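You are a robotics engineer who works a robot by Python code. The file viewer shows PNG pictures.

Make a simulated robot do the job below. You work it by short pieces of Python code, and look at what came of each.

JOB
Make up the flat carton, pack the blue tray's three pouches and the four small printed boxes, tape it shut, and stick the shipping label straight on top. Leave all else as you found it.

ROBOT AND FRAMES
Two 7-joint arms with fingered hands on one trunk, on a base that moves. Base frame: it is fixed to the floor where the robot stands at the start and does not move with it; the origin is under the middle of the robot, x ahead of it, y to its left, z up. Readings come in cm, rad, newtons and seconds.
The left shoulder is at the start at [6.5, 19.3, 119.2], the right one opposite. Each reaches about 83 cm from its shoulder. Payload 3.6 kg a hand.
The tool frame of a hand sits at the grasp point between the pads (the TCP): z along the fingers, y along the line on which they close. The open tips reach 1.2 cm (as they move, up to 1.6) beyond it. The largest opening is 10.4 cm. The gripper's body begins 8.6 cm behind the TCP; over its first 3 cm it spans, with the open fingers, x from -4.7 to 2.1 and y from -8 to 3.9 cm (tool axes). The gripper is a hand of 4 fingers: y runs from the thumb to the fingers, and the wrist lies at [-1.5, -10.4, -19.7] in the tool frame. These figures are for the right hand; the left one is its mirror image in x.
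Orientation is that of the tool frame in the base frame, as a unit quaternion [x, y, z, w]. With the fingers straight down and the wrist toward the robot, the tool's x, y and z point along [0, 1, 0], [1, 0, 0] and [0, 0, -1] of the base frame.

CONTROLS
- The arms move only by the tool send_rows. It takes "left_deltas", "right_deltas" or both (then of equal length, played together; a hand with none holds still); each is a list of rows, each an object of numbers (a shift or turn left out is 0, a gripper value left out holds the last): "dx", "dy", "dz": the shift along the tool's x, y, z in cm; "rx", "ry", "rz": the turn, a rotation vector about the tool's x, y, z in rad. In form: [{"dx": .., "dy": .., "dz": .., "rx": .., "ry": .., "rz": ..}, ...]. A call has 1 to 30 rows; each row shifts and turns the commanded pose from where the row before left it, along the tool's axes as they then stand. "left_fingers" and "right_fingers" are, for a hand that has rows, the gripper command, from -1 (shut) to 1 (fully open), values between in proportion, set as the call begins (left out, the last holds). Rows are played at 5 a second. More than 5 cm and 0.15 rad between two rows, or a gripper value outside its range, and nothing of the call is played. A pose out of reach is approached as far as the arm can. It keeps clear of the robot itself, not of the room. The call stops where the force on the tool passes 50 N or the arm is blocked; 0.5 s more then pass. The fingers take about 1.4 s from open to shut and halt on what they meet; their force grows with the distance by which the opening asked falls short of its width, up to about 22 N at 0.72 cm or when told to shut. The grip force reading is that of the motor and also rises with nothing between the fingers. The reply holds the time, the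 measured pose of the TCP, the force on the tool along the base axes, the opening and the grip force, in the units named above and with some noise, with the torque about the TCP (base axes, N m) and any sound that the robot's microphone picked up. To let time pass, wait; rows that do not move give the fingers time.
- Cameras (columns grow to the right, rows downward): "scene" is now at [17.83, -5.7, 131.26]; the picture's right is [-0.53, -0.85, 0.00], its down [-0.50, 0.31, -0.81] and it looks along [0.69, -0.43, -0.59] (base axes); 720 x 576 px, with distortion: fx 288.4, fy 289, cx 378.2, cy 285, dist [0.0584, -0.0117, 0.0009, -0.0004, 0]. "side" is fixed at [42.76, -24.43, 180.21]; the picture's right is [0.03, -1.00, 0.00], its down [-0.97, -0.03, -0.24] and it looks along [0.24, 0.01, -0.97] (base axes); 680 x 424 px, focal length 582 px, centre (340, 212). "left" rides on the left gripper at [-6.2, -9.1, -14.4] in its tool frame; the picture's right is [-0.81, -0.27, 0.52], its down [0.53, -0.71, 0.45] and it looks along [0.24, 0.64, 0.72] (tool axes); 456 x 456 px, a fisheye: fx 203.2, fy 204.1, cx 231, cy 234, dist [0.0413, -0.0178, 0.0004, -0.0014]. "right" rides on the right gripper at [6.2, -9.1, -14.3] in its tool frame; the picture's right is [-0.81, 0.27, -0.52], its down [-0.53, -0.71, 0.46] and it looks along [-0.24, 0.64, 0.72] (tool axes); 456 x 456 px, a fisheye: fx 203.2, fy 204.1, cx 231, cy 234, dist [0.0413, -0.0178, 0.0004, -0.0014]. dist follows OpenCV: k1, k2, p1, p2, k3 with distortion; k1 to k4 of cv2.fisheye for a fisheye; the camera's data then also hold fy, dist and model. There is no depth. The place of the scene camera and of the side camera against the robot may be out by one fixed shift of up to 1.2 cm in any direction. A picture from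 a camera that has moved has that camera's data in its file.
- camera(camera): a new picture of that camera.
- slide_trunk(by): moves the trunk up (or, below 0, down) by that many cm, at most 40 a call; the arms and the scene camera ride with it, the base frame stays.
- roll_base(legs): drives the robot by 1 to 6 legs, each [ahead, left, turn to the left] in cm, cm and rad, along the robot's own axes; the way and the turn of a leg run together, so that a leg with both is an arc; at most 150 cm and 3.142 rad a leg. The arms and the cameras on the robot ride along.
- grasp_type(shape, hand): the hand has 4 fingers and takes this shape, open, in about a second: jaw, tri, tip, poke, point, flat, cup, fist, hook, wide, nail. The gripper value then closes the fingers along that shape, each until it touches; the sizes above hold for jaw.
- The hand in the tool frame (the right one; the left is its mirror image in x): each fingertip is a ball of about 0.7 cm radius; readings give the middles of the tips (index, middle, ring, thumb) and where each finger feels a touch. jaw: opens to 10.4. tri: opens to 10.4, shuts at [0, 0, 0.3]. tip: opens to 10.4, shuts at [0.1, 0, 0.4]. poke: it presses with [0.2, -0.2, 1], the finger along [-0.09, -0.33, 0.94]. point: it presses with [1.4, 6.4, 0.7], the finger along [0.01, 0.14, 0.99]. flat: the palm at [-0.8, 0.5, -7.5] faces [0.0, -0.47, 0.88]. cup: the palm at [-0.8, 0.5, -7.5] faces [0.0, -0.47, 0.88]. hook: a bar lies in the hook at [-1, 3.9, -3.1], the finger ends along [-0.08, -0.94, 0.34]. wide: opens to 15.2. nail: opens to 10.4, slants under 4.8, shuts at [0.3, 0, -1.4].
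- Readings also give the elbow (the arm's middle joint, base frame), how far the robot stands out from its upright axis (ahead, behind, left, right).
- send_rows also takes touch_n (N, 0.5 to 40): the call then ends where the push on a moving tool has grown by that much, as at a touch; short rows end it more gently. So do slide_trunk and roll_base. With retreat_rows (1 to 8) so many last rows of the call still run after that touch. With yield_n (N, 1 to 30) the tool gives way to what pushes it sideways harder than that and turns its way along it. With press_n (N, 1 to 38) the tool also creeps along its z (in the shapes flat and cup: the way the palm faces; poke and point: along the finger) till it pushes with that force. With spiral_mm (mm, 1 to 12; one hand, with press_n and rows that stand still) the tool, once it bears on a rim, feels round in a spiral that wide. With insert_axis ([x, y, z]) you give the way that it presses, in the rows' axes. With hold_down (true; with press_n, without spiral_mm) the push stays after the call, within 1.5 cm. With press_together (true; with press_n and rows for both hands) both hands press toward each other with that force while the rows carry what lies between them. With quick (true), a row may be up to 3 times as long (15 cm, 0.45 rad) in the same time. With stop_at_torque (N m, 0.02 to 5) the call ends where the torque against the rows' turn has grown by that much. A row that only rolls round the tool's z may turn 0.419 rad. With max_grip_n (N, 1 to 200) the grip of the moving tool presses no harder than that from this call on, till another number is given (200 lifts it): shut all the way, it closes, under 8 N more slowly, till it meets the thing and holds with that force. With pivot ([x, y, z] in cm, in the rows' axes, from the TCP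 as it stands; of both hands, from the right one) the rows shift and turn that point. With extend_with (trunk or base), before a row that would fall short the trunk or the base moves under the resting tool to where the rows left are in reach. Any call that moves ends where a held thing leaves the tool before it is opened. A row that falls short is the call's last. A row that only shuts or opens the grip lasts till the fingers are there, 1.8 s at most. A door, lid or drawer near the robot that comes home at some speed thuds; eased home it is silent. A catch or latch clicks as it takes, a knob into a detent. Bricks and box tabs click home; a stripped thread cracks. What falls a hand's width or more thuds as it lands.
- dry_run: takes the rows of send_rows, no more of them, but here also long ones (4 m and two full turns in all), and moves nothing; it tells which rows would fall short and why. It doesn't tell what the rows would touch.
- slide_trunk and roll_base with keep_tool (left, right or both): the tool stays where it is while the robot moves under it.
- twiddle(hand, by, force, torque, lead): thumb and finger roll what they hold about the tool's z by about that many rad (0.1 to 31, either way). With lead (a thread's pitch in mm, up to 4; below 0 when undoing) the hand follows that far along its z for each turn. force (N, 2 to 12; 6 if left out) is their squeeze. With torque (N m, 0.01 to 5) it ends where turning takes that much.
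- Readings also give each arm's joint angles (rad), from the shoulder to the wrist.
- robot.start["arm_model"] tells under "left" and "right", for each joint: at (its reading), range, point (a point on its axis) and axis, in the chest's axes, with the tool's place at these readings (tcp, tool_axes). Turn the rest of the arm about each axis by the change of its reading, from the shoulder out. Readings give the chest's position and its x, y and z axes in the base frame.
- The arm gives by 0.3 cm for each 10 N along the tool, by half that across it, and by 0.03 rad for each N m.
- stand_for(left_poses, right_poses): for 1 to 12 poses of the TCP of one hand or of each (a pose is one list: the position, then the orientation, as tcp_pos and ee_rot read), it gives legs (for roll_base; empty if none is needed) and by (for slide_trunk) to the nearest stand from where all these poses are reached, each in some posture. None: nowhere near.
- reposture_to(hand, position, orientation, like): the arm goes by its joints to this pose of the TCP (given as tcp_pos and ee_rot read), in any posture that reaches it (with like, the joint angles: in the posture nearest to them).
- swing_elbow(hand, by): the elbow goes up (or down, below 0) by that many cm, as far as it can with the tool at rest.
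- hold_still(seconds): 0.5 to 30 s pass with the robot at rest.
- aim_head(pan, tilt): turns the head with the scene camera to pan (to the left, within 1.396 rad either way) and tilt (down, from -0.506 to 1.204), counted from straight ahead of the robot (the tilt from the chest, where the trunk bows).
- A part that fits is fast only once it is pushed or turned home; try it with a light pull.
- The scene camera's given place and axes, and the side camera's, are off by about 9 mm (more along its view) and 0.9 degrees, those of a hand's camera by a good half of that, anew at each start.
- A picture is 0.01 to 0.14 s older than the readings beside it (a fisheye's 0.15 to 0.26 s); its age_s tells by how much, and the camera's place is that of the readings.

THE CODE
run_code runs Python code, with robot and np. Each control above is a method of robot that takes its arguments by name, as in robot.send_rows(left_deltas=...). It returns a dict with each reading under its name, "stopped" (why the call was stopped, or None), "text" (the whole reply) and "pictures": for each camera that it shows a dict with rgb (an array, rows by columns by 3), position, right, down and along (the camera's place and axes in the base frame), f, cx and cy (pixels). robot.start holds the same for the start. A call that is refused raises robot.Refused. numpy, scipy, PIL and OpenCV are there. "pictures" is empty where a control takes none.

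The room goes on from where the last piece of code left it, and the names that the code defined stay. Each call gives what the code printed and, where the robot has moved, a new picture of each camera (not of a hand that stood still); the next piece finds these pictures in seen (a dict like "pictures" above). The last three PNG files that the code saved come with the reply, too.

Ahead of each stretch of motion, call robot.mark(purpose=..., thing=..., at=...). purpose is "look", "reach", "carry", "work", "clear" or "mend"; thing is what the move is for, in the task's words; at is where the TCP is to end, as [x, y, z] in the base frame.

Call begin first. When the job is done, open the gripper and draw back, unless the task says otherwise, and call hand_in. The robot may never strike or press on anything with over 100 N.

Request:
begin()

```text
The code runs in /workdir/runs/start0.
clock: 0.0
left_tcp_pos: [58.13, -0.3, 103.59]
left_ee_rot: [0.708, 0.707, 0.0, 0.0]
left_force: [-0.1, -0.4, 0.7]
left_moment: [-0.01, 0.03, 0.0]
left_finger_gap: 10.37
left_grasp_force: 0.2
left_shape: jaw
left_fingertips: [[-0.58, 5.8, 0.32], [1.13, 5.89, 0.3], [2.8, 6.0, -0.04], [0.0, -5.9, 0.16]]
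left_joint angles: [1.674, 0.232, -0.967, 1.641, 0.604, -1.778, 0.984]
left_elbow: [36.27, 23.81, 109.93]
right_tcp_pos: [32.94, -43.01, 101.61]
right_ee_rot: [0.707, 0.707, 0.0, 0.0]
right_force: [-0.6, -0.5, -0.4]
right_moment: [-0.02, 0.01, -0.02]
right_finger_gap: 10.36
right_grasp_force: 0.0
right_shape: jaw
right_fingertips: [[0.64, 5.83, 0.3], [-1.14, 5.9, 0.34], [-2.76, 5.92, -0.04], [0.01, -5.9, 0.22]]
right_joint angles: [0.56, 2.555, -0.911, 2.297, 0.997, 0.14, 1.119]
right_elbow: [5.95, -38.51, 144.17]
trunk travel left (down, up): [-42.4, 11.2]
robot x, y, heading: [0.29, -0.05, -0.002]
stands out: [65.8, 26.0, 31.2, 51.9]
chest position: [4.75, -0.03, 120.02]
chest axes: [[0.8981, 0.0, -0.4399], [0.0, 1.0, 0.0], [0.4399, 0.0, 0.8981]]
head pan, tilt: [-0.559, 0.627]
at 0 s; pictures: scene, right, left, side
```

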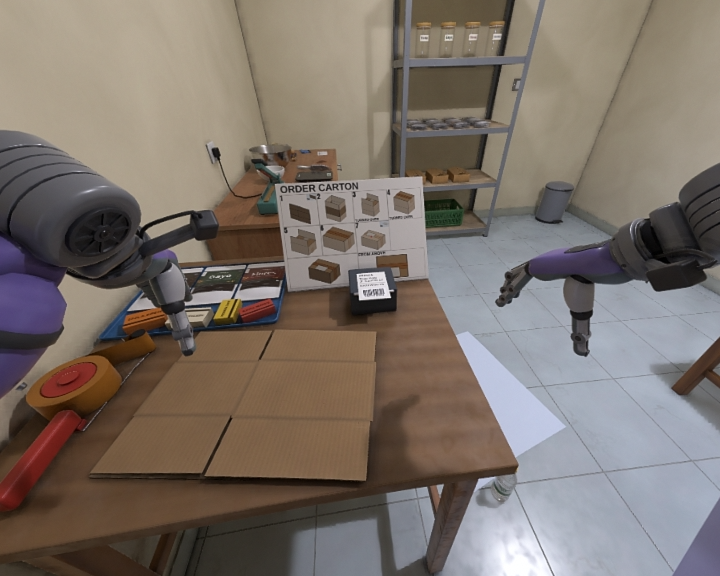

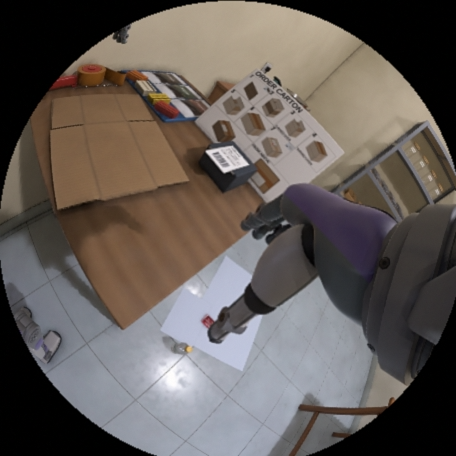

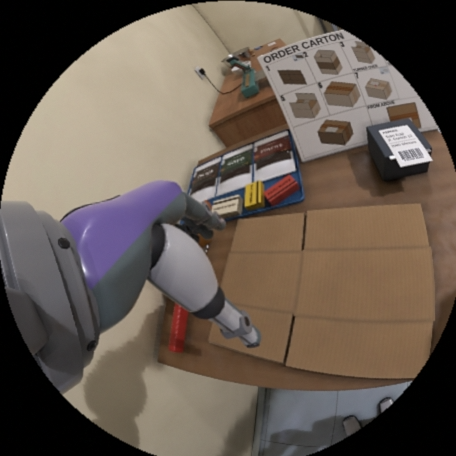

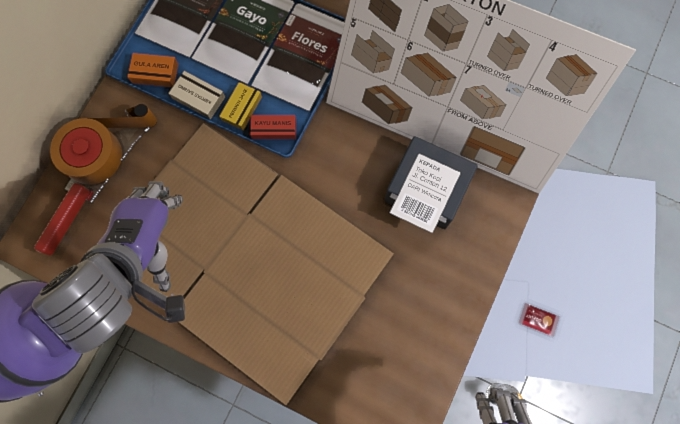

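```python
import numpy as np, cv2, os
from PIL import Image
print(os.getcwd())
print(robot.start.keys())
P=robot.start['pictures']
for k,v in P.items():
    print(k,{a:(b if a!='rgb' else b.shape) for a,b in v.items()})
print(robot.start['arm_model'])
def crop(pic,box,s,name):
    im=Image.fromarray(pic['rgb'] if isinstance(pic,dict) else pic).crop(box)
    im=im.resize((int(im.width*s),int(im.height*s)),Image.LANCZOS); im.save(name)
crop(P['scene'],(265,165,445,325),6,'a.png')
crop(P['side'],(320,0,650,240),4,'b.png')
crop(P['side'],(0,0,340,280),4,'c.png')
```

```text
/workdir/runs/start0
dict_keys(['stopped', 'text', 'clock', 'left_tcp_pos', 'left_ee_rot', 'left_force', 'left_moment', 'left_finger_gap', 'left_grasp_force', 'left_shape', 'left_fingertips', 'left_joint angles', 'left_elbow', 'right_tcp_pos', 'right_ee_rot', 'right_force', 'right_moment', 'right_finger_gap', 'right_grasp_force', 'right_shape', 'right_fingertips', 'right_joint angles', 'right_elbow', 'trunk travel left (down, up)', 'robot x, y, heading', 'stands out', 'chest position', 'chest axes', 'head pan, tilt', 'pictures', 'arm_model'])
scene {'position': array([ 17.83,  -5.7 , 131.26]), 'right': array([-0.5303, -0.8478,  0.    ]), 'down': array([-0.4973,  0.311 , -0.8099]), 'along': array([ 0.6866, -0.4295, -0.5866]), 'f': 288.4, 'cx': 378.2, 'cy': 285.0, 'fy': 289.0, 'dist': array([ 0.0584, -0.0117,  0.0009, -0.0004,  0.    ]), 'model': 'radial', 'age_s': 0.025, 'rgb': (576, 720, 3)}
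right {'position': array([ 23.91, -36.7 , 115.88]), 'right': array([ 0.275 , -0.8104,  0.5174]), 'down': array([-0.7126, -0.5331, -0.4561]), 'along': array([ 0.6454, -0.2432, -0.7241]), 'f': 203.2, 'cx': 231.0, 'cy': 234.0, 'fy': 204.1, 'dist': array([ 0.0413, -0.0178,  0.0004, -0.0014]), 'model': 'fisheye', 'age_s': 0.172, 'rgb': (456, 456, 3)}
left {'position': array([ 49.09,  -6.66, 118.02]), 'right': array([-0.2757, -0.8107, -0.5165]), 'down': array([-0.7132,  0.5328, -0.4556]), 'along': array([ 0.6445,  0.2428, -0.725 ]), 'f': 203.2, 'cx': 231.0, 'cy': 234.0, 'fy': 204.1, 'dist': array([ 0.0413, -0.0178,  0.0004, -0.0014]), 'model': 'fisheye', 'age_s': 0.173, 'rgb': (456, 456, 3)}
side {'position': array([ 42.76, -24.43, 180.21]), 'right': array([ 0.0258, -0.9997,  0.    ]), 'down': array([-0.9702, -0.025 , -0.241 ]), 'along': array([ 0.2409,  0.0062, -0.9705]), 'f': 582.5, 'cx': 340.0, 'cy': 212.0, 'age_s': 0.04, 'rgb': (424, 680, 3)}
{'left': {'at': [1.67395, 0.23283, -0.96691, 1.64078, 0.60441, -1.77797, 0.98471], 'range': [[-1.15192, 2.96706], [-0.40143, 2.56563], [-2.56563, 2.56563], [0.03491, 2.51327], [-2.86234, 2.86234], [-2.00713, 2.00713], [-3.00197, 3.00197]], 'point': [[2.0, 12.46, 0.0], [2.0, 19.26, 0.0], [11.06, 21.42, 0.94], [32.58, 24.12, 4.83], [35.99, 17.12, 10.55], [37.21, 1.15, 21.83], [42.12, 1.16, 19.33]], 'axis': [[0.0, -1.0, 0.0], [-0.1029, 0.0, 0.9947], [-0.9679, -0.2307, -0.1002], [0.215, -0.5525, -0.8053], [-0.0623, 0.8151, -0.5759], [-0.377, -0.5535, -0.7426], [-0.8915, -0.0006, 0.453]], 'slides': [False, False, False, False, False, False, False], 'tcp': [55.26, -0.34, 8.7], 'tool_axes': [[-0.0007, 1.0, -0.0001], [0.8983, 0.0007, 0.4394], [0.4394, 0.0002, -0.8983]]}, 'right': {'at': [0.56043, 2.55481, -0.91124, 2.29668, 0.99623, 0.13893,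 1.11841], 'range': [[-1.15192, 2.96706], [-0.40143, 2.56563], [-2.56563, 2.56563], [0.03491, 2.51327], [-2.86234, 2.86234], [-2.00713, 2.00713], [-3.00197, 3.00197]], 'point': [[2.0, -12.46, 0.0], [2.0, -19.26, 0.0], [-2.14, -24.44, 6.6], [-9.62, -38.46, 21.88], [-1.24, -42.09, 18.7], [15.52, -44.53, 8.87], [20.43, -44.53, 6.39]], 'axis': [[0.0, -1.0, 0.0], [-0.847, 0.0, -0.5316], [-0.4427, -0.5537, 0.7053], [0.4891, 0.5102, 0.7075], [0.8559, -0.1246, -0.5018], [0.4067, -0.4371, 0.8022], [0.8919, -0.0001, -0.4522]], 'slides': [False, False, False, False, False, False, False], 'tcp': [33.58, -43.03, -4.24], 'tool_axes': [[0.0001, 1.0, 0.0], [0.8979, -0.0001, 0.4402], [0.4402, -0.0001, -0.8979]]}}
at 0 s; pictures: a.png, b.png, c.png
```

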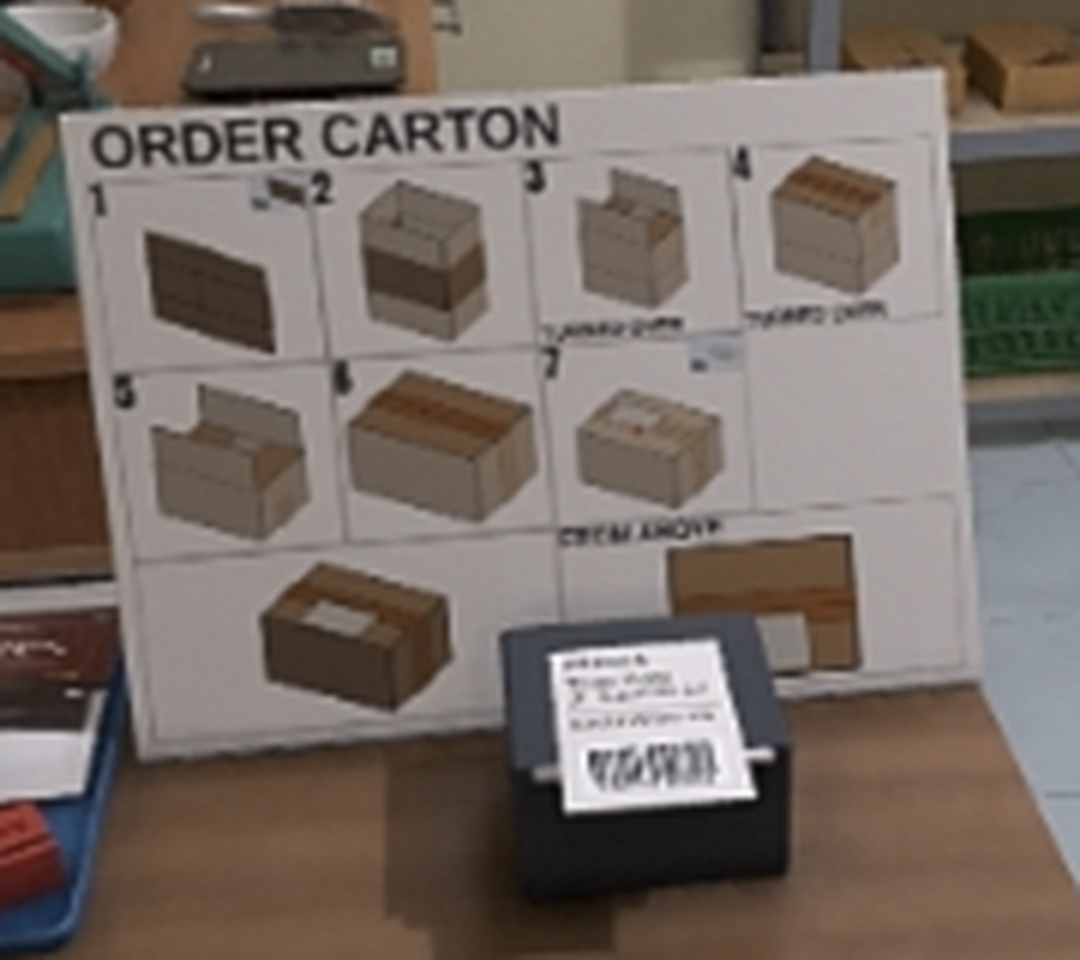

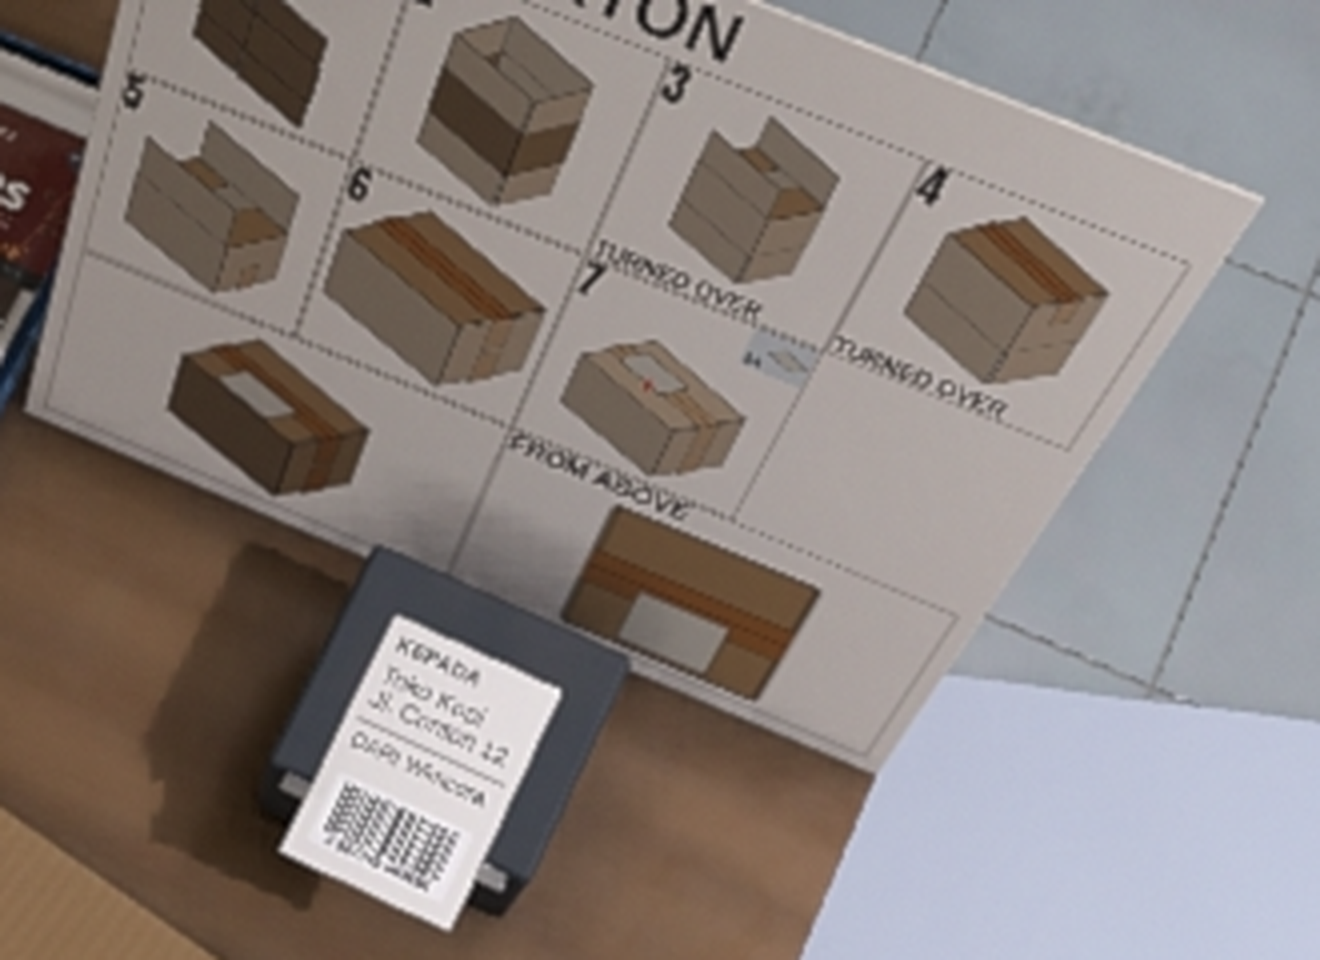

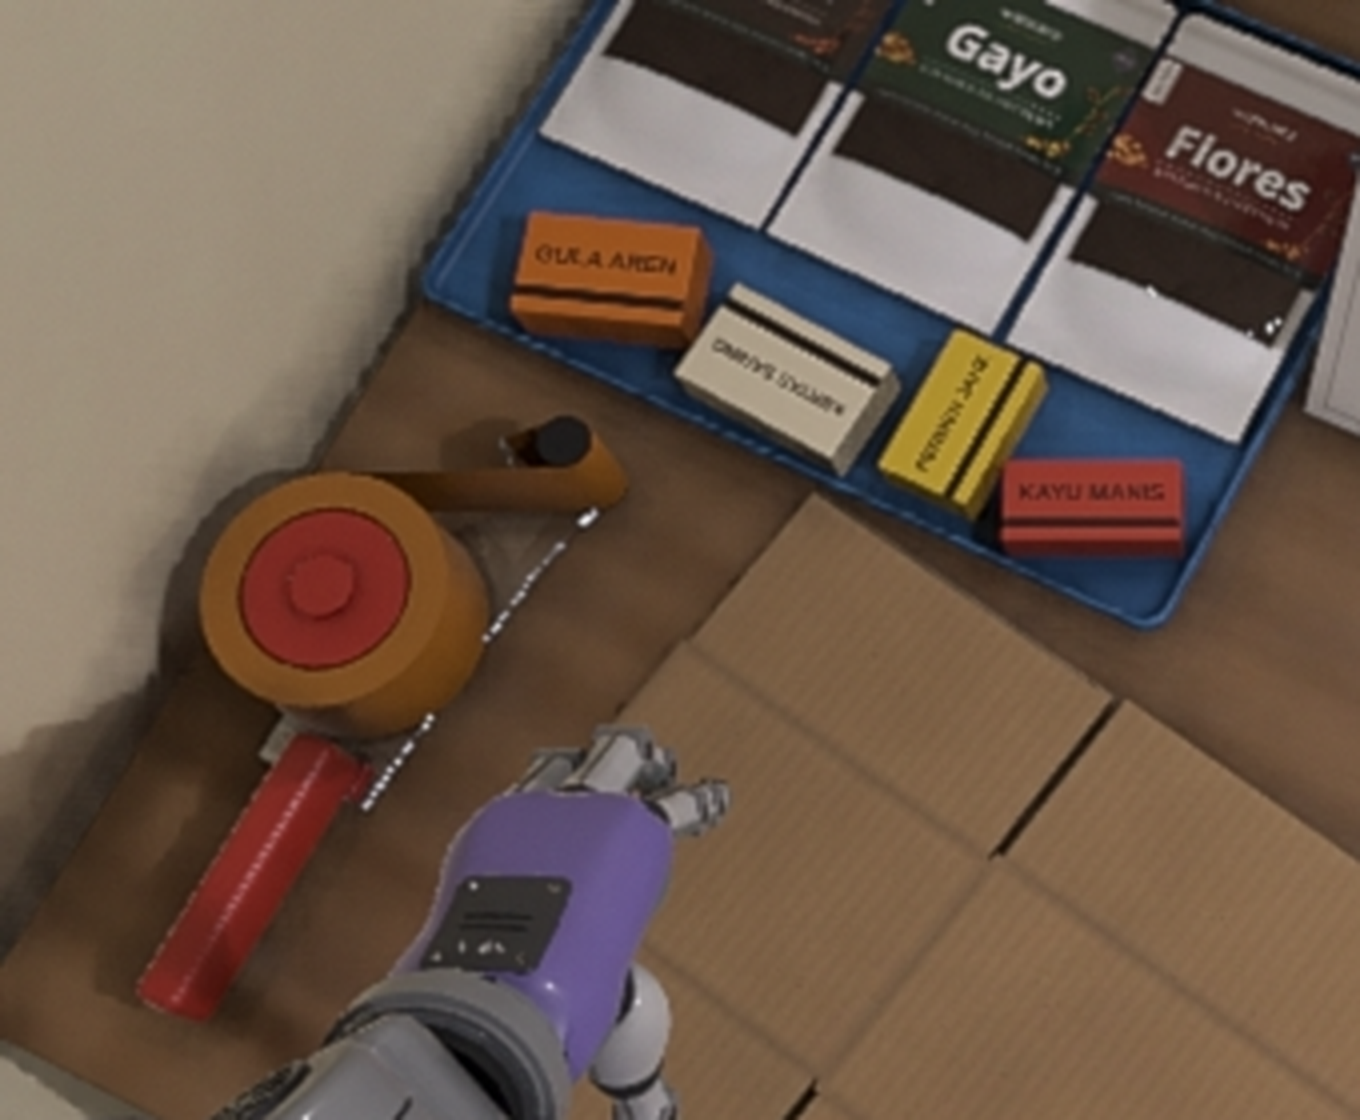

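```python
from scipy.spatial.transform import Rotation as Rot
from scipy.optimize import least_squares
np.set_printoptions(precision=2,suppress=True,linewidth=160)
def Kof(p): return np.array([[p['f'],0,p['cx']],[0,p.get('fy',p['f']),p['cy']],[0,0,1.]])
def Rof(p):
    R=np.stack([p['right'],p['down'],p['along']],1); U,_,V=np.linalg.svd(R); return U@V
def ray(p,uv):
    uv=np.array(uv,float).reshape(-1,1,2); K=Kof(p)
    m=p.get('model')
    if m=='fisheye':
        x=(uv[:,0,0]-K[0,2])/K[0,0]; y=(uv[:,0,1]-K[1,2])/K[1,1]; rd=np.hypot(x,y); th=rd.copy(); k=p['dist']
        for _ in range(20):
            f=th*(1+k[0]*th**2+k[1]*th**4+k[2]*th**6+k[3]*th**8)-rd
            df=1+3*k[0]*th**2+5*k[1]*th**4+7*k[2]*th**6+9*k[3]*th**8
            th-=f/df
        d=np.stack([np.sin(th)*x/np.maximum(rd,1e-9),np.sin(th)*y/np.maximum(rd,1e-9),np.cos(th)],1)
    else:
        n=cv2.undistortPointsIter(uv,K,np.array(p.get('dist',np.zeros(5)),float),None,None,(3,50,1e-9)).reshape(-1,2)
        d=np.c_[n,np.ones(len(n))]
    d=d@Rof(p).T; d/=np.linalg.norm(d,axis=1,keepdims=True)
    return d[0] if len(d)==1 else d
def proj(p,X):
    X=np.array(X,float).reshape(-1,3); c=(X-p['position'])@Rof(p); K=Kof(p)
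    if p.get('model')=='fisheye':
        r=np.hypot(c[:,0],c[:,1]); th=np.arctan2(r,c[:,2]); k=p['dist']
        rd=th*(1+k[0]*th**2+k[1]*th**4+k[2]*th**6+k[3]*th**8)
        u=np.stack([K[0,0]*rd*c[:,0]/np.maximum(r,1e-9)+K[0,2],K[1,1]*rd*c[:,1]/np.maximum(r,1e-9)+K[1,2]],1)
    else:
        x=c[:,0]/c[:,2]; y=c[:,1]/c[:,2]; k=p.get('dist',np.zeros(5)); r2=x*x+y*y
        s=1+k[0]*r2+k[1]*r2**2+k[4]*r2**3
        xd=x*s+2*k[2]*x*y+k[3]*(r2+2*x*x); yd=y*s+k[2]*(r2+2*y*y)+2*k[3]*x*y
        u=np.stack([K[0,0]*xd+K[0,2],K[1,1]*yd+K[1,2]],1)
    return u[0] if len(u)==1 else u
def onz(p,uv,z):
    d=np.atleast_2d(ray(p,uv)); t=(z-p['position'][2])/d[:,2]; X=p['position']+d*t[:,None]
    return X[0] if len(X)==1 else X
def tri(obs):
    A=np.zeros((3,3));b=np.zeros(3)
    for p,uv in obs:
        d=ray(p,uv);M=np.eye(3)-np.outer(d,d);A+=M;b+=M@p['position']
    X=np.linalg.solve(A,b)
    return X,[float(np.round(np.linalg.norm(np.cross(ray(p,uv),X-p['position'])),2)) for p,uv in obs]
def zoom(pic,box,s,name,step=10,gain=1.0):
    rgb=pic['rgb'] if isinstance(pic,dict) else pic
    x0,y0,x1,y1=box
    im=cv2.resize(np.ascontiguousarray(rgb[y0:y1,x0:x1]),None,fx=s,fy=s,interpolation=cv2.INTER_CUBIC)
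    if gain!=1: im=np.clip(255*(im/255.)**(1/gain),0,255).astype(np.uint8)
    if step:
        for x in range(-(-x0//step)*step,x1,step):
            X=int((x-x0+.5)*s); cv2.line(im,(X,0),(X,8),(0,255,255),1)
            if x%(2*step)==0: cv2.putText(im,str(x),(X-12,20),0,.4,(0,255,255),1)
            for y in range(-(-y0//step)*step,y1,step):
                if x%(2*step)==0 and y%(2*step)==0: cv2.circle(im,(X,int((y-y0+.5)*s)),1,(0,255,255),-1)
        for y in range(-(-y0//step)*step,y1,step):
            Y=int((y-y0+.5)*s); cv2.line(im,(0,Y),(8,Y),(0,255,255),1)
            if y%(2*step)==0: cv2.putText(im,str(y),(10,Y+4),0,.4,(0,255,255),1)
    Image.fromarray(im).save(name)
def avgpic(c,n=6):
    ps=[robot.camera(camera=c)['pictures'][c] for _ in range(n)]
    p=dict(ps[-1]); p['rgb']=np.mean([q['rgb'].astype(float) for q in ps],0).round().astype(np.uint8); return p
P0={c:avgpic(c,4) for c in ['scene','side','left','right']}
zoom(P0['scene'],(0,250,300,530),4.5,'a.png')
zoom(P0['scene'],(70,260,530,500),3,'b.png')
zoom(P0['side'],(130,100,520,424),3.4,'c.png')
```

```text
at 0 s; pictures: a.png, b.png, c.png
```

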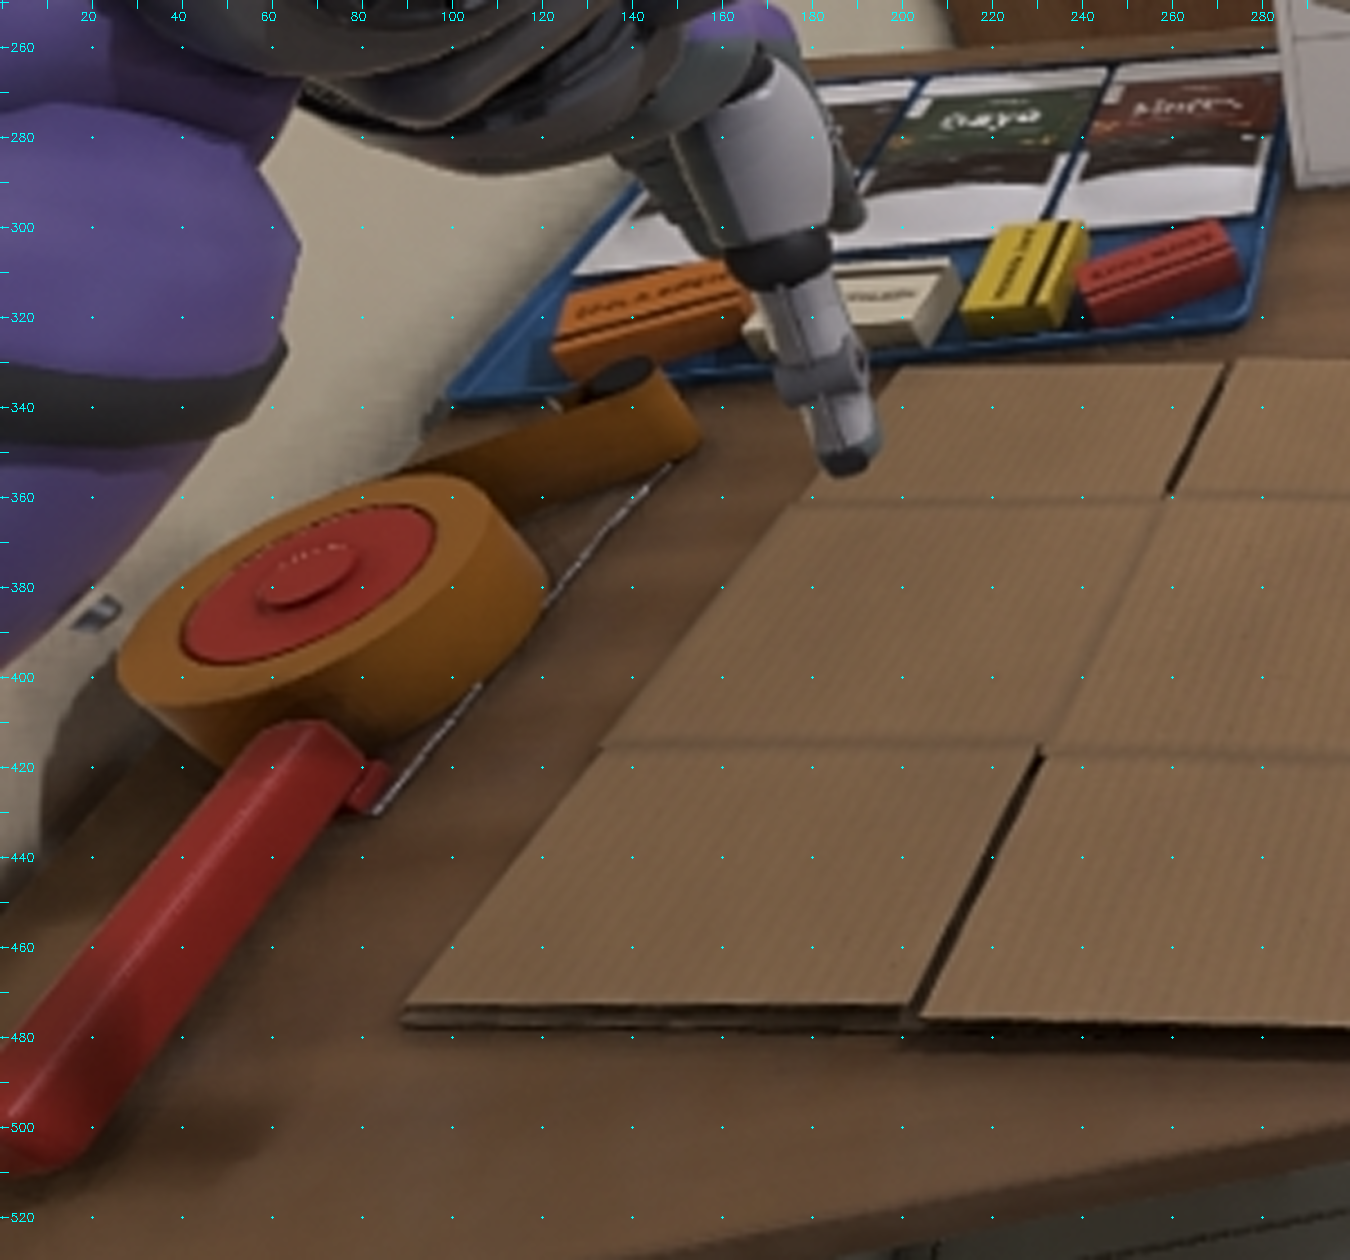

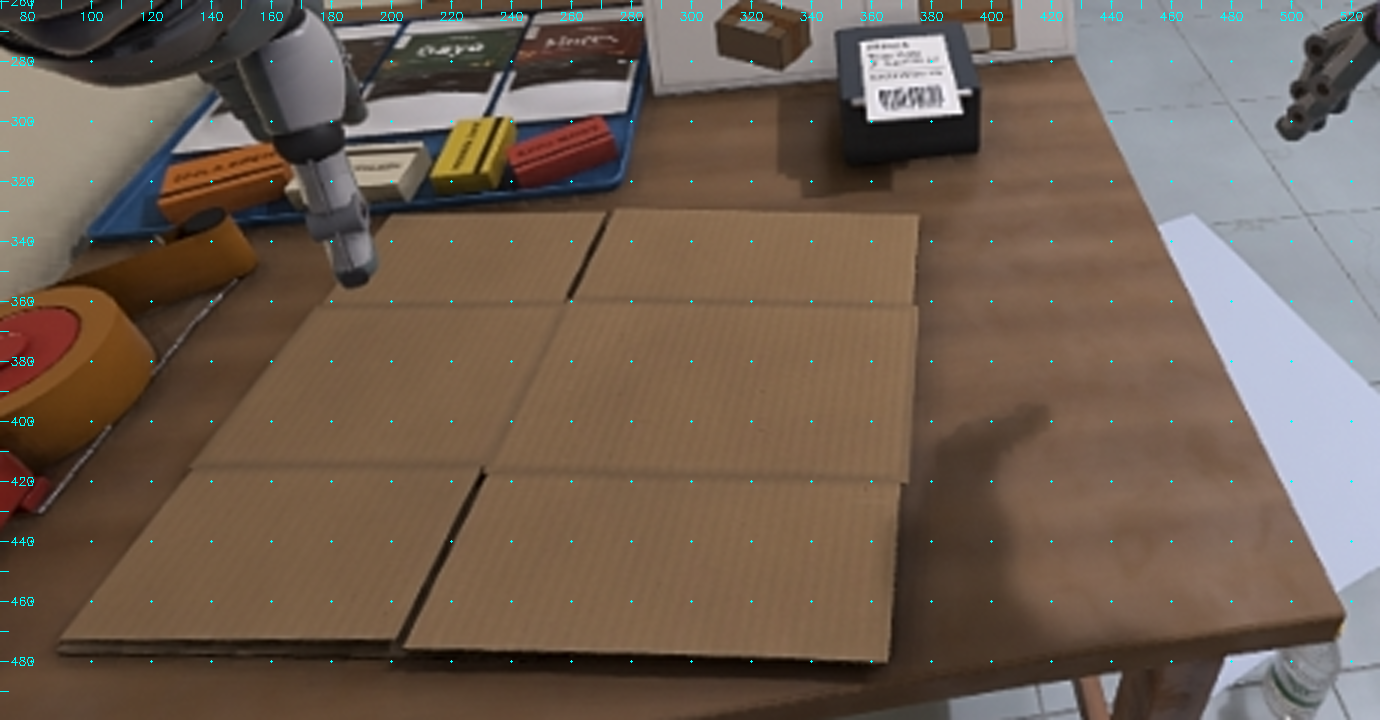

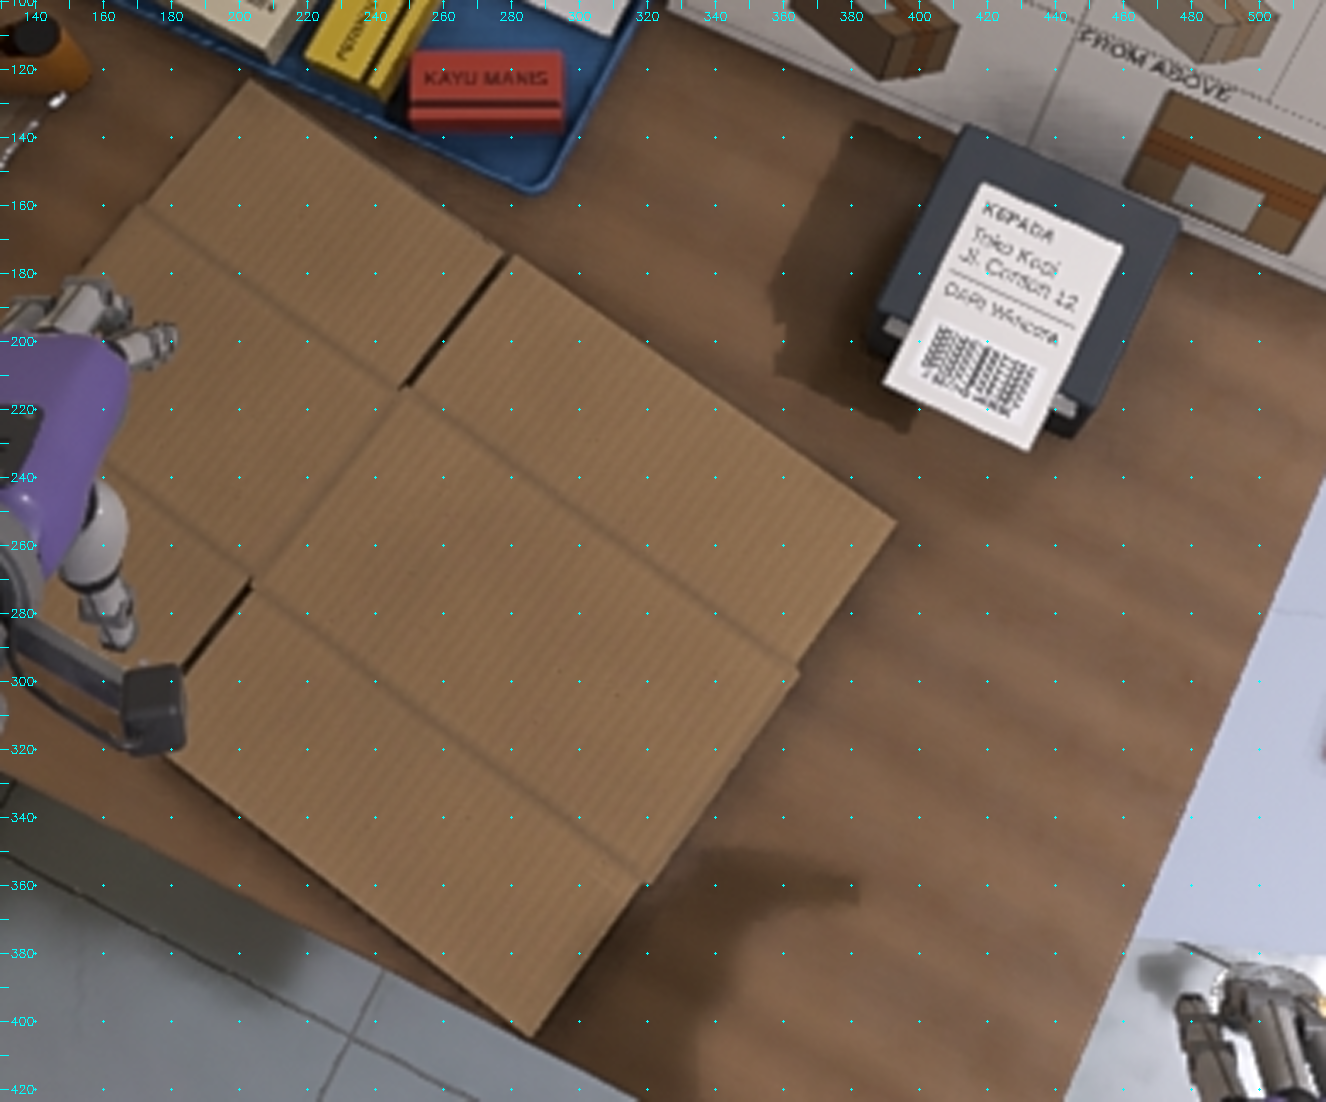

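```python
zoom(P0['left'],(150,110,456,410),4.4,'a.png',gain=1.2)
zoom(P0['right'],(20,50,300,340),4.6,'b.png',gain=1.2)
zoom(P0['side'],(20,80,180,270),7,'c.png',gain=1.4)
```

```text
at 0 s; pictures: a.png, b.png, c.png
```

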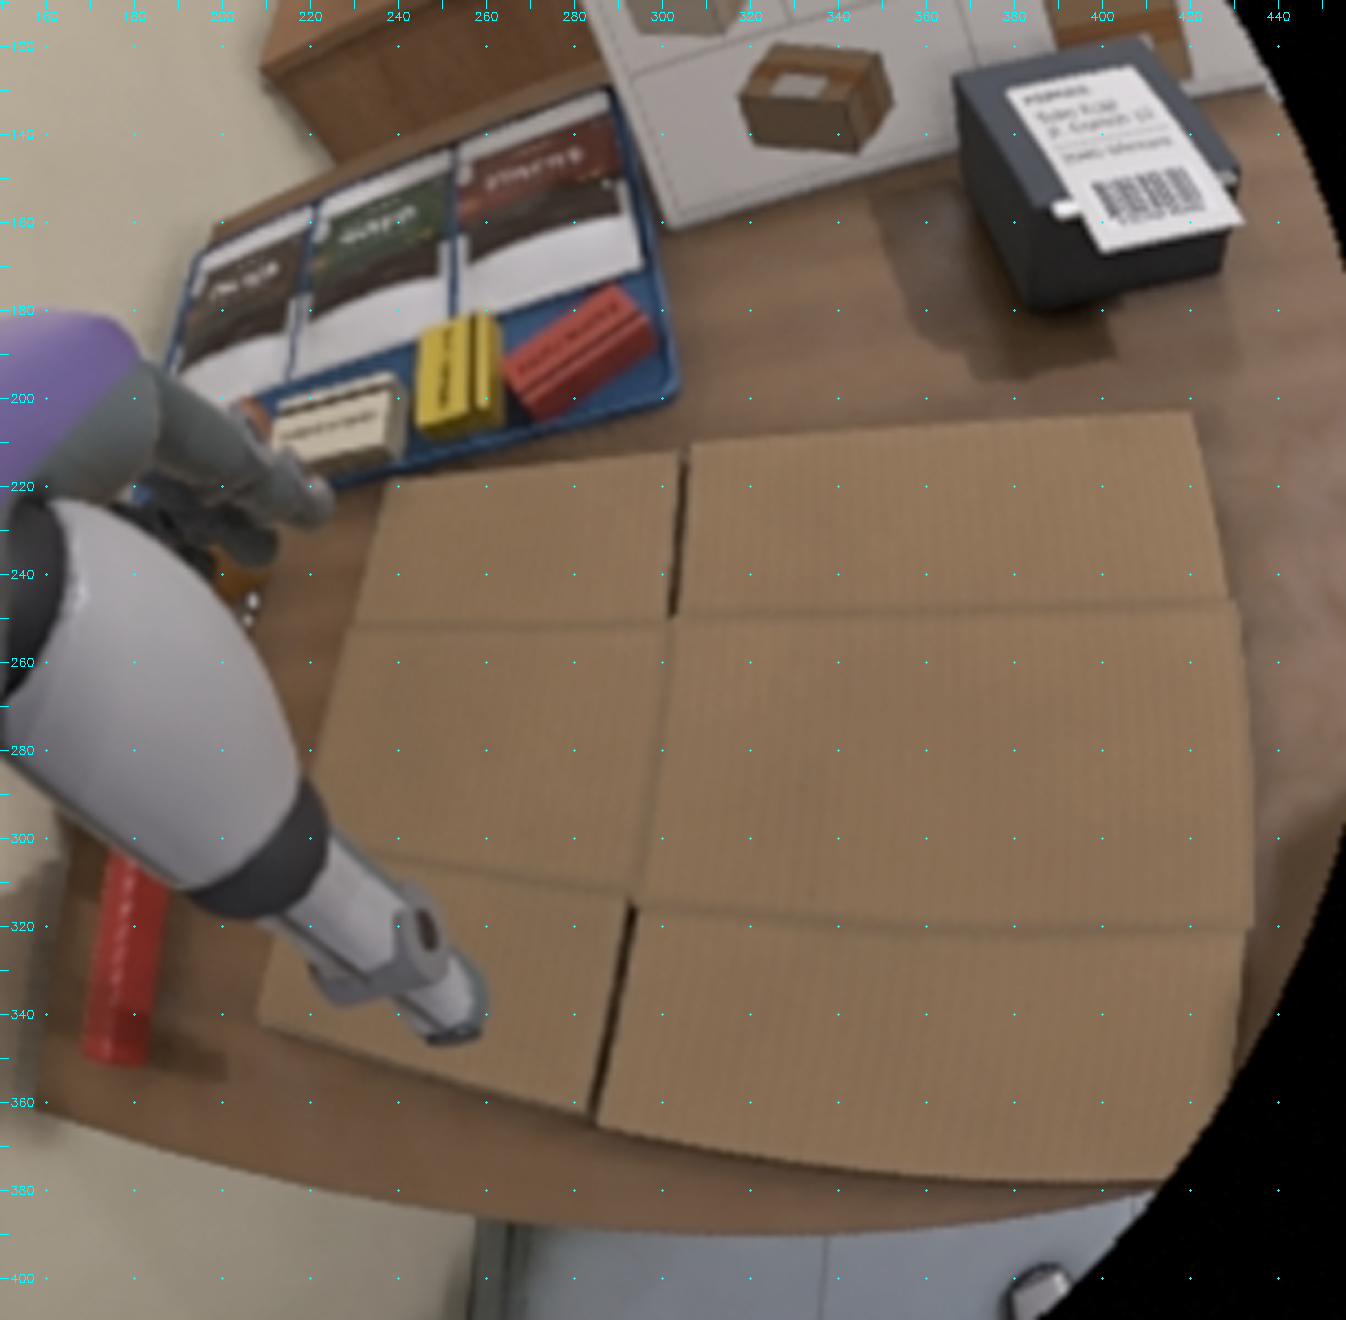

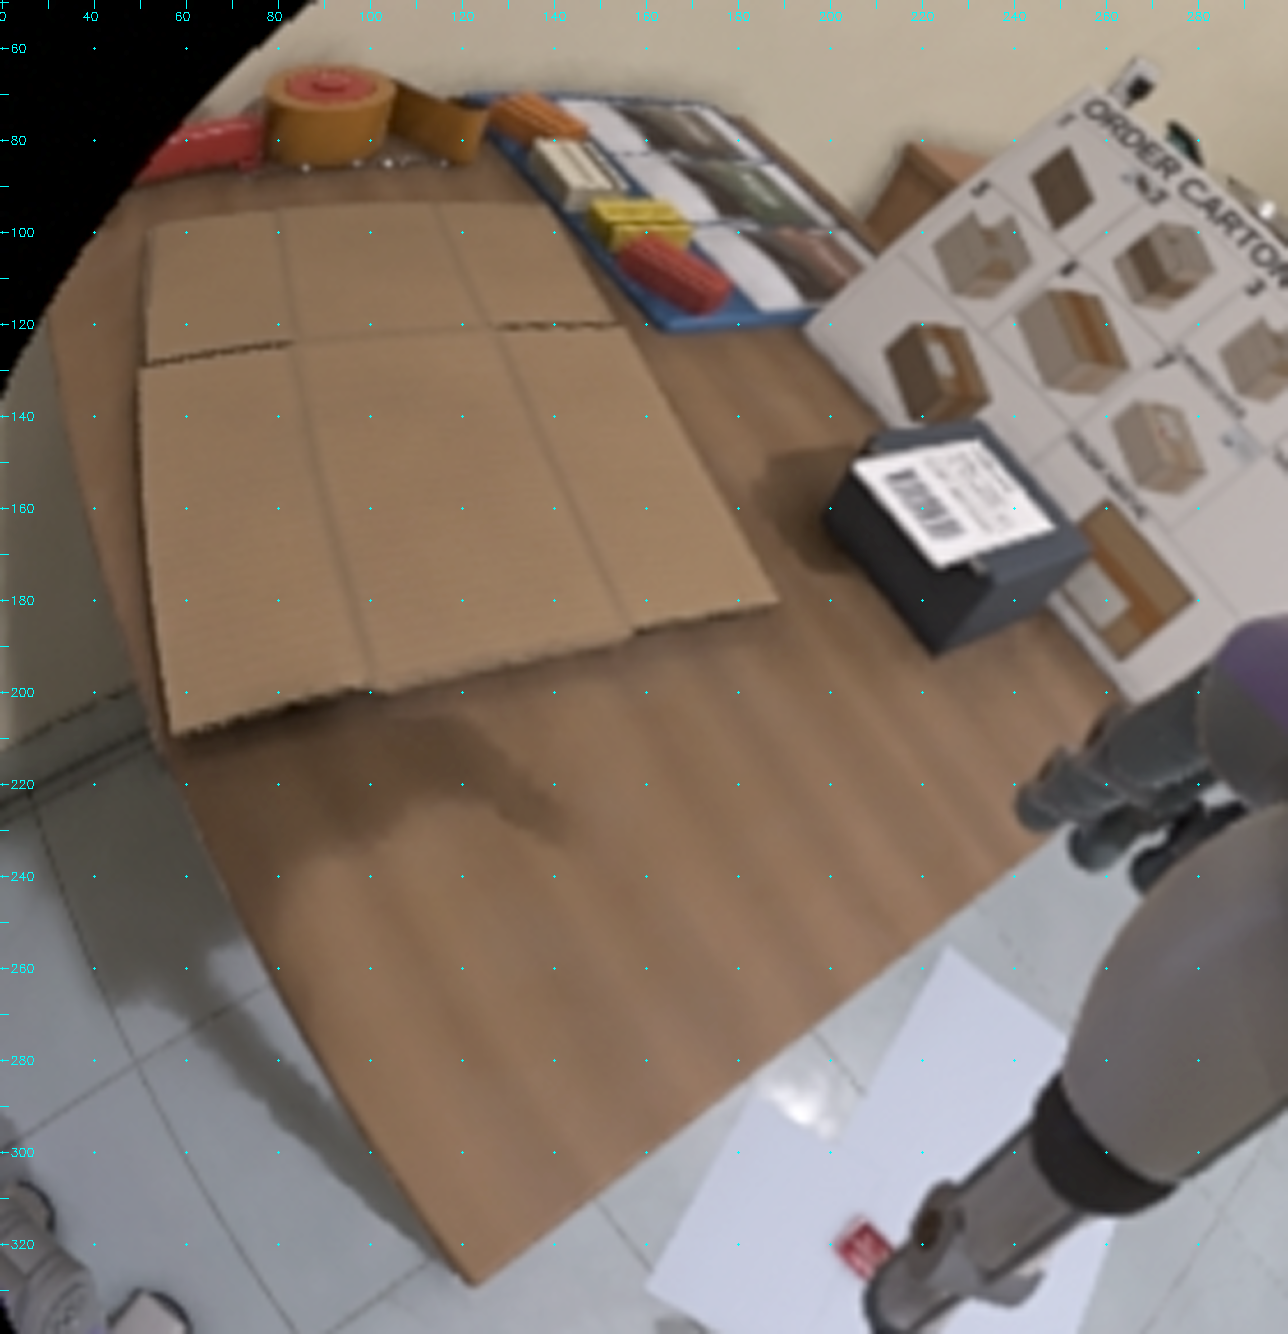

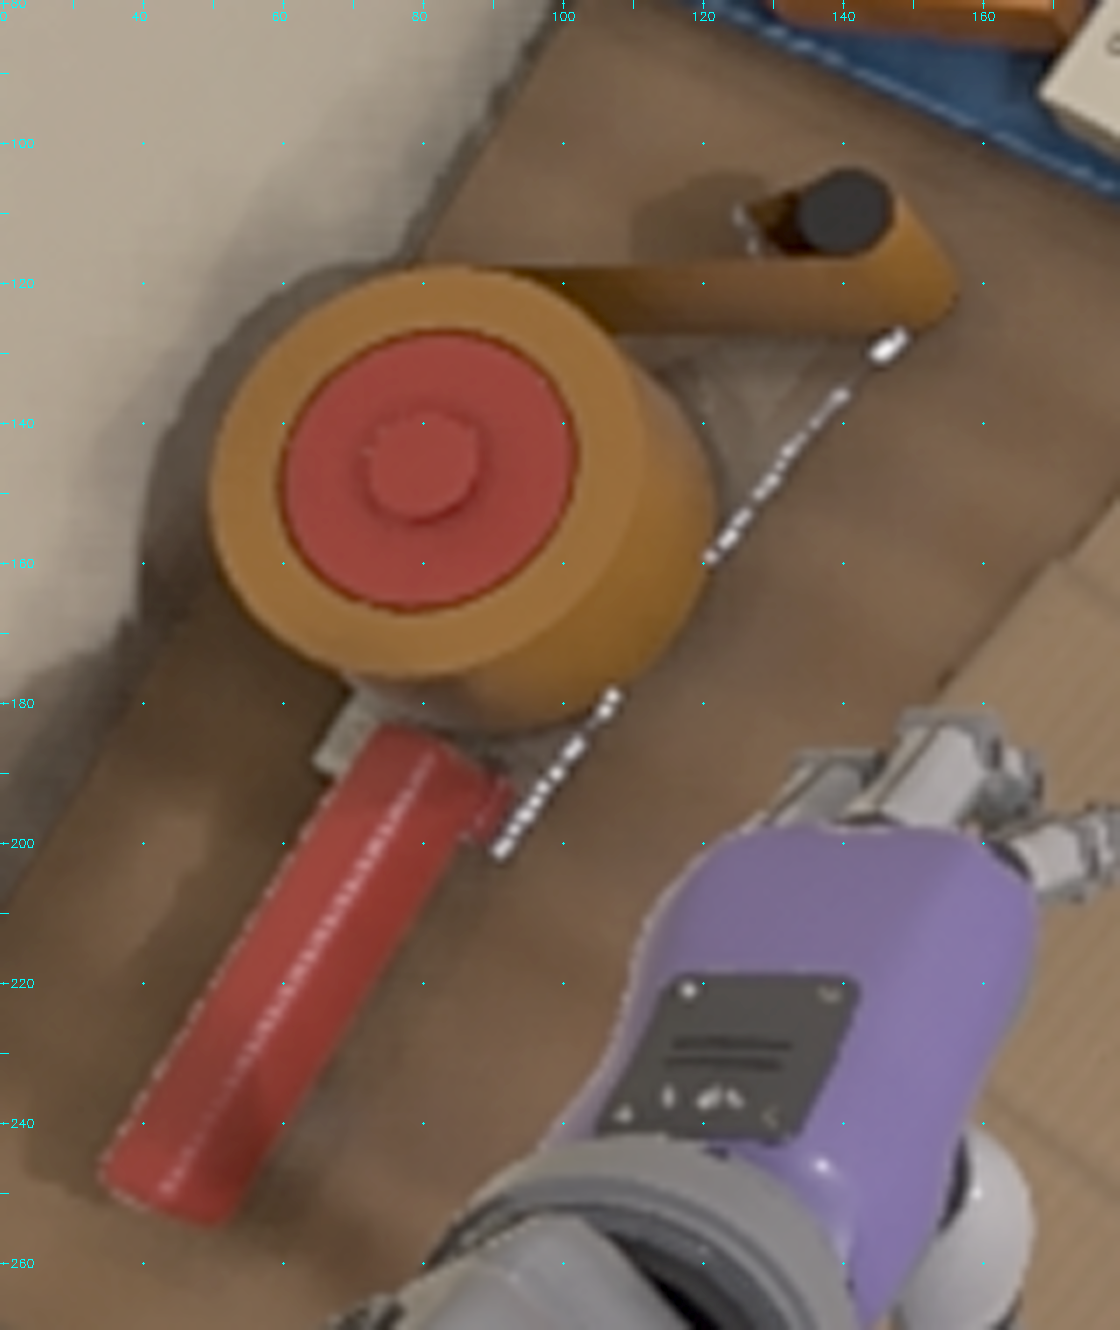

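```python
C={
'cFR':dict(scene=(376,331.3),side=(393.2,253),left=(420,203.2),right=(188.5,180.3)),
'cNR':dict(scene=(365.5,480),side=(286,404),right=(57,208.5)),
'cFL':dict(scene=(200,331),side=(203.3,123.3),left=(238,219),right=(138.5,94)),
'cNL':dict(scene=(89.5,472.5),left=(208,341),right=(52,98.5)),
'slotF':dict(scene=(259,359.5),side=(248.5,213),left=(302.3,249.5),right=(128,120.5)),
'slotN':dict(scene=(231,416),side=(203.3,272),left=(293.3,315),right=(83,124)),
'crRF':dict(scene=(375.3,362),side=(364.5,297.5),left=(430.5,246.5),right=(157,187.5)),
'crRN':dict(scene=(372.3,420.5),side=(321.5,359.5),left=(434.5,320),right=(101,199.5)),
'crLF':dict(scene=(175,361.5),side=(170,160),left=(228.7,252)),
'lNL':dict(scene=(358.8,300),side=(389.5,212),left=(400.5,166.5),right=(205,149.5)),
'lNR':dict(scene=(390.7,297.8),side=(432.3,232.3),left=(432,160),right=(223.3,173)),
'lFL':dict(scene=(356.5,273.5),side=(418.7,153.5),left=(378.3,129.5),right=(231.5,145)),
'lFR':dict(scene=(384.5,271.5),side=(460,172),left=(407,124.5),right=(249,164)),
'tNR':dict(scene=(517.3,465),right=(122.7,328.5)),
'cardBL':dict(scene=(287.5,291),side=(326.5,102.5),left=(302,161.5),right=(194.5,120)),
'cardBR':dict(scene=(427.5,278.5),side=(538.5,192.5),left=(438,129)),
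'cardTR':dict(scene=(421.5,176.5),side=(635.5,49.3)),
'cardTL':dict(scene=(275,184),right=(256.5,68.5)),
}
for k,v in C.items(): print(k,*tri([(P0[c],uv) for c,uv in v.items()]))
cams=['scene','side','left','right']
def adj(p,x):
    q=dict(p); R=Rof(p); q['position']=p['position']+R@x[:3]; R2=R@Rot.from_rotvec(x[3:6]).as_matrix()
    q['right'],q['down'],q['along']=R2.T; return q
sig={'scene':(.55,.55,.8,.009,.009,.009),'side':(.55,.55,.8,.009,.009,.009),'left':(.3,.3,.4,.005,.005,.005),'right':(.3,.3,.4,.005,.005,.005)}
keys=list(C)
def res(x):
    r=[]
    ps={c:adj(P0[c],x[6*i:6*i+6]) for i,c in enumerate(cams)}
    for i,c in enumerate(cams): r+=list(x[6*i:6*i+6]/np.array(sig[c]))
    for j,k in enumerate(keys):
        X=x[24+3*j:27+3*j]
        for c,uv in C[k].items(): r+=list((proj(ps[c],X)-uv)/0.6)
    return np.array(r)
x0=np.r_[np.zeros(24),np.concatenate([tri([(P0[c],uv) for c,uv in C[k].items()])[0] for k in keys])]
s=least_squares(res,x0,loss='soft_l1')
CAL={c:s.x[6*i:6*i+6] for i,c in enumerate(cams)}
for c in cams: print(c,np.round(CAL[c][:3],2),np.round(np.degrees(CAL[c][3:]),2))
PT={k:s.x[24+3*j:27+3*j] for j,k in enumerate(keys)}
for k in keys: print(k,PT[k])
print(np.std(s.fun[24:])*.6)
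```

```text
cFR [ 60.99 -32.71  81.26] [0.85, 0.81, 0.4, 0.64]
cNR [ 35.69 -15.13  80.6 ] [1.02, 0.95, 1.16]
cFL [84.3   2.28 80.95] [1.45, 1.02, 0.53, 1.23]
cNL [60.75 20.74 79.59] [0.83, 0.48, 1.11]
slotF [67.68 -7.21 81.1 ] [1.3, 1.03, 0.35, 1.31]
slotN [57.12  0.05 81.1 ] [1.24, 1.16, 0.34, 1.19]
crRF [ 53.36 -27.94  81.05] [0.96, 0.87, 0.3, 0.86]
crRN [ 42.89 -20.82  80.77] [1.04, 0.88, 0.19, 0.97]
crLF [76.77  7.99 80.77] [1.04, 0.99, 0.8]
lNL [ 66.67 -31.53  87.62] [0.95, 0.82, 0.37, 0.73]
lNR [ 63.54 -38.61  87.32] [0.79, 0.81, 0.51, 0.53]
lFL [ 76.85 -36.32  87.82] [0.82, 0.82, 0.63, 0.41]
lFR [ 73.73 -43.29  87.76] [0.71, 0.72, 0.51, 0.49]
tNR [ 25.54 -37.52  77.57] [0.81, 0.81]
cardBL [ 88.87 -20.1   80.99] [1.22, 0.97, 0.52, 0.98]
cardBR [ 72.66 -58.73  80.15] [0.56, 0.68, 0.55]
cardTR [ 85.85 -64.13 106.71] [0.62, 0.62]
cardTL [107.33 -26.2  105.36] [0.41, 0.41]
scene [ 0.44 -0.36  1.5 ] [ 0.38 -0.08  0.32]
side [-0.22 -0.63 -0.3 ] [ 0.28 -0.19  0.21]
left [ 0.15 -0.01  0.13] [0.06 0.02 0.06]
right [-0.23  0.01 -0.57] [ 0.05 -0.12 -0.28]
cFR [ 61.28 -32.55  81.61]
cNR [ 36.08 -15.14  81.39]
cFL [84.76  2.29 81.11]
cNL [59.86 19.01 81.29]
slotF [67.86 -7.19 81.53]
slotN [57.32 -0.09 81.73]
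crRF [ 53.61 -27.75  81.55]
crRN [ 43.22 -20.69  81.4 ]
crLF [77.57  7.73 80.95]
lNL [ 66.95 -31.4   87.88]
lNR [ 63.83 -38.44  87.58]
lFL [ 77.21 -36.26  88.03]
lFR [ 74.09 -43.17  87.94]
tNR [ 25.73 -37.11  79.64]
cardBL [ 89.4  -20.13  81.04]
cardBR [ 72.99 -58.53  80.59]
cardTR [ 86.46 -64.35 106.88]
cardTL [103.55 -26.16 106.44]
0.24882759685648725
at 0 s; pictures: none, as the robot has not moved
```

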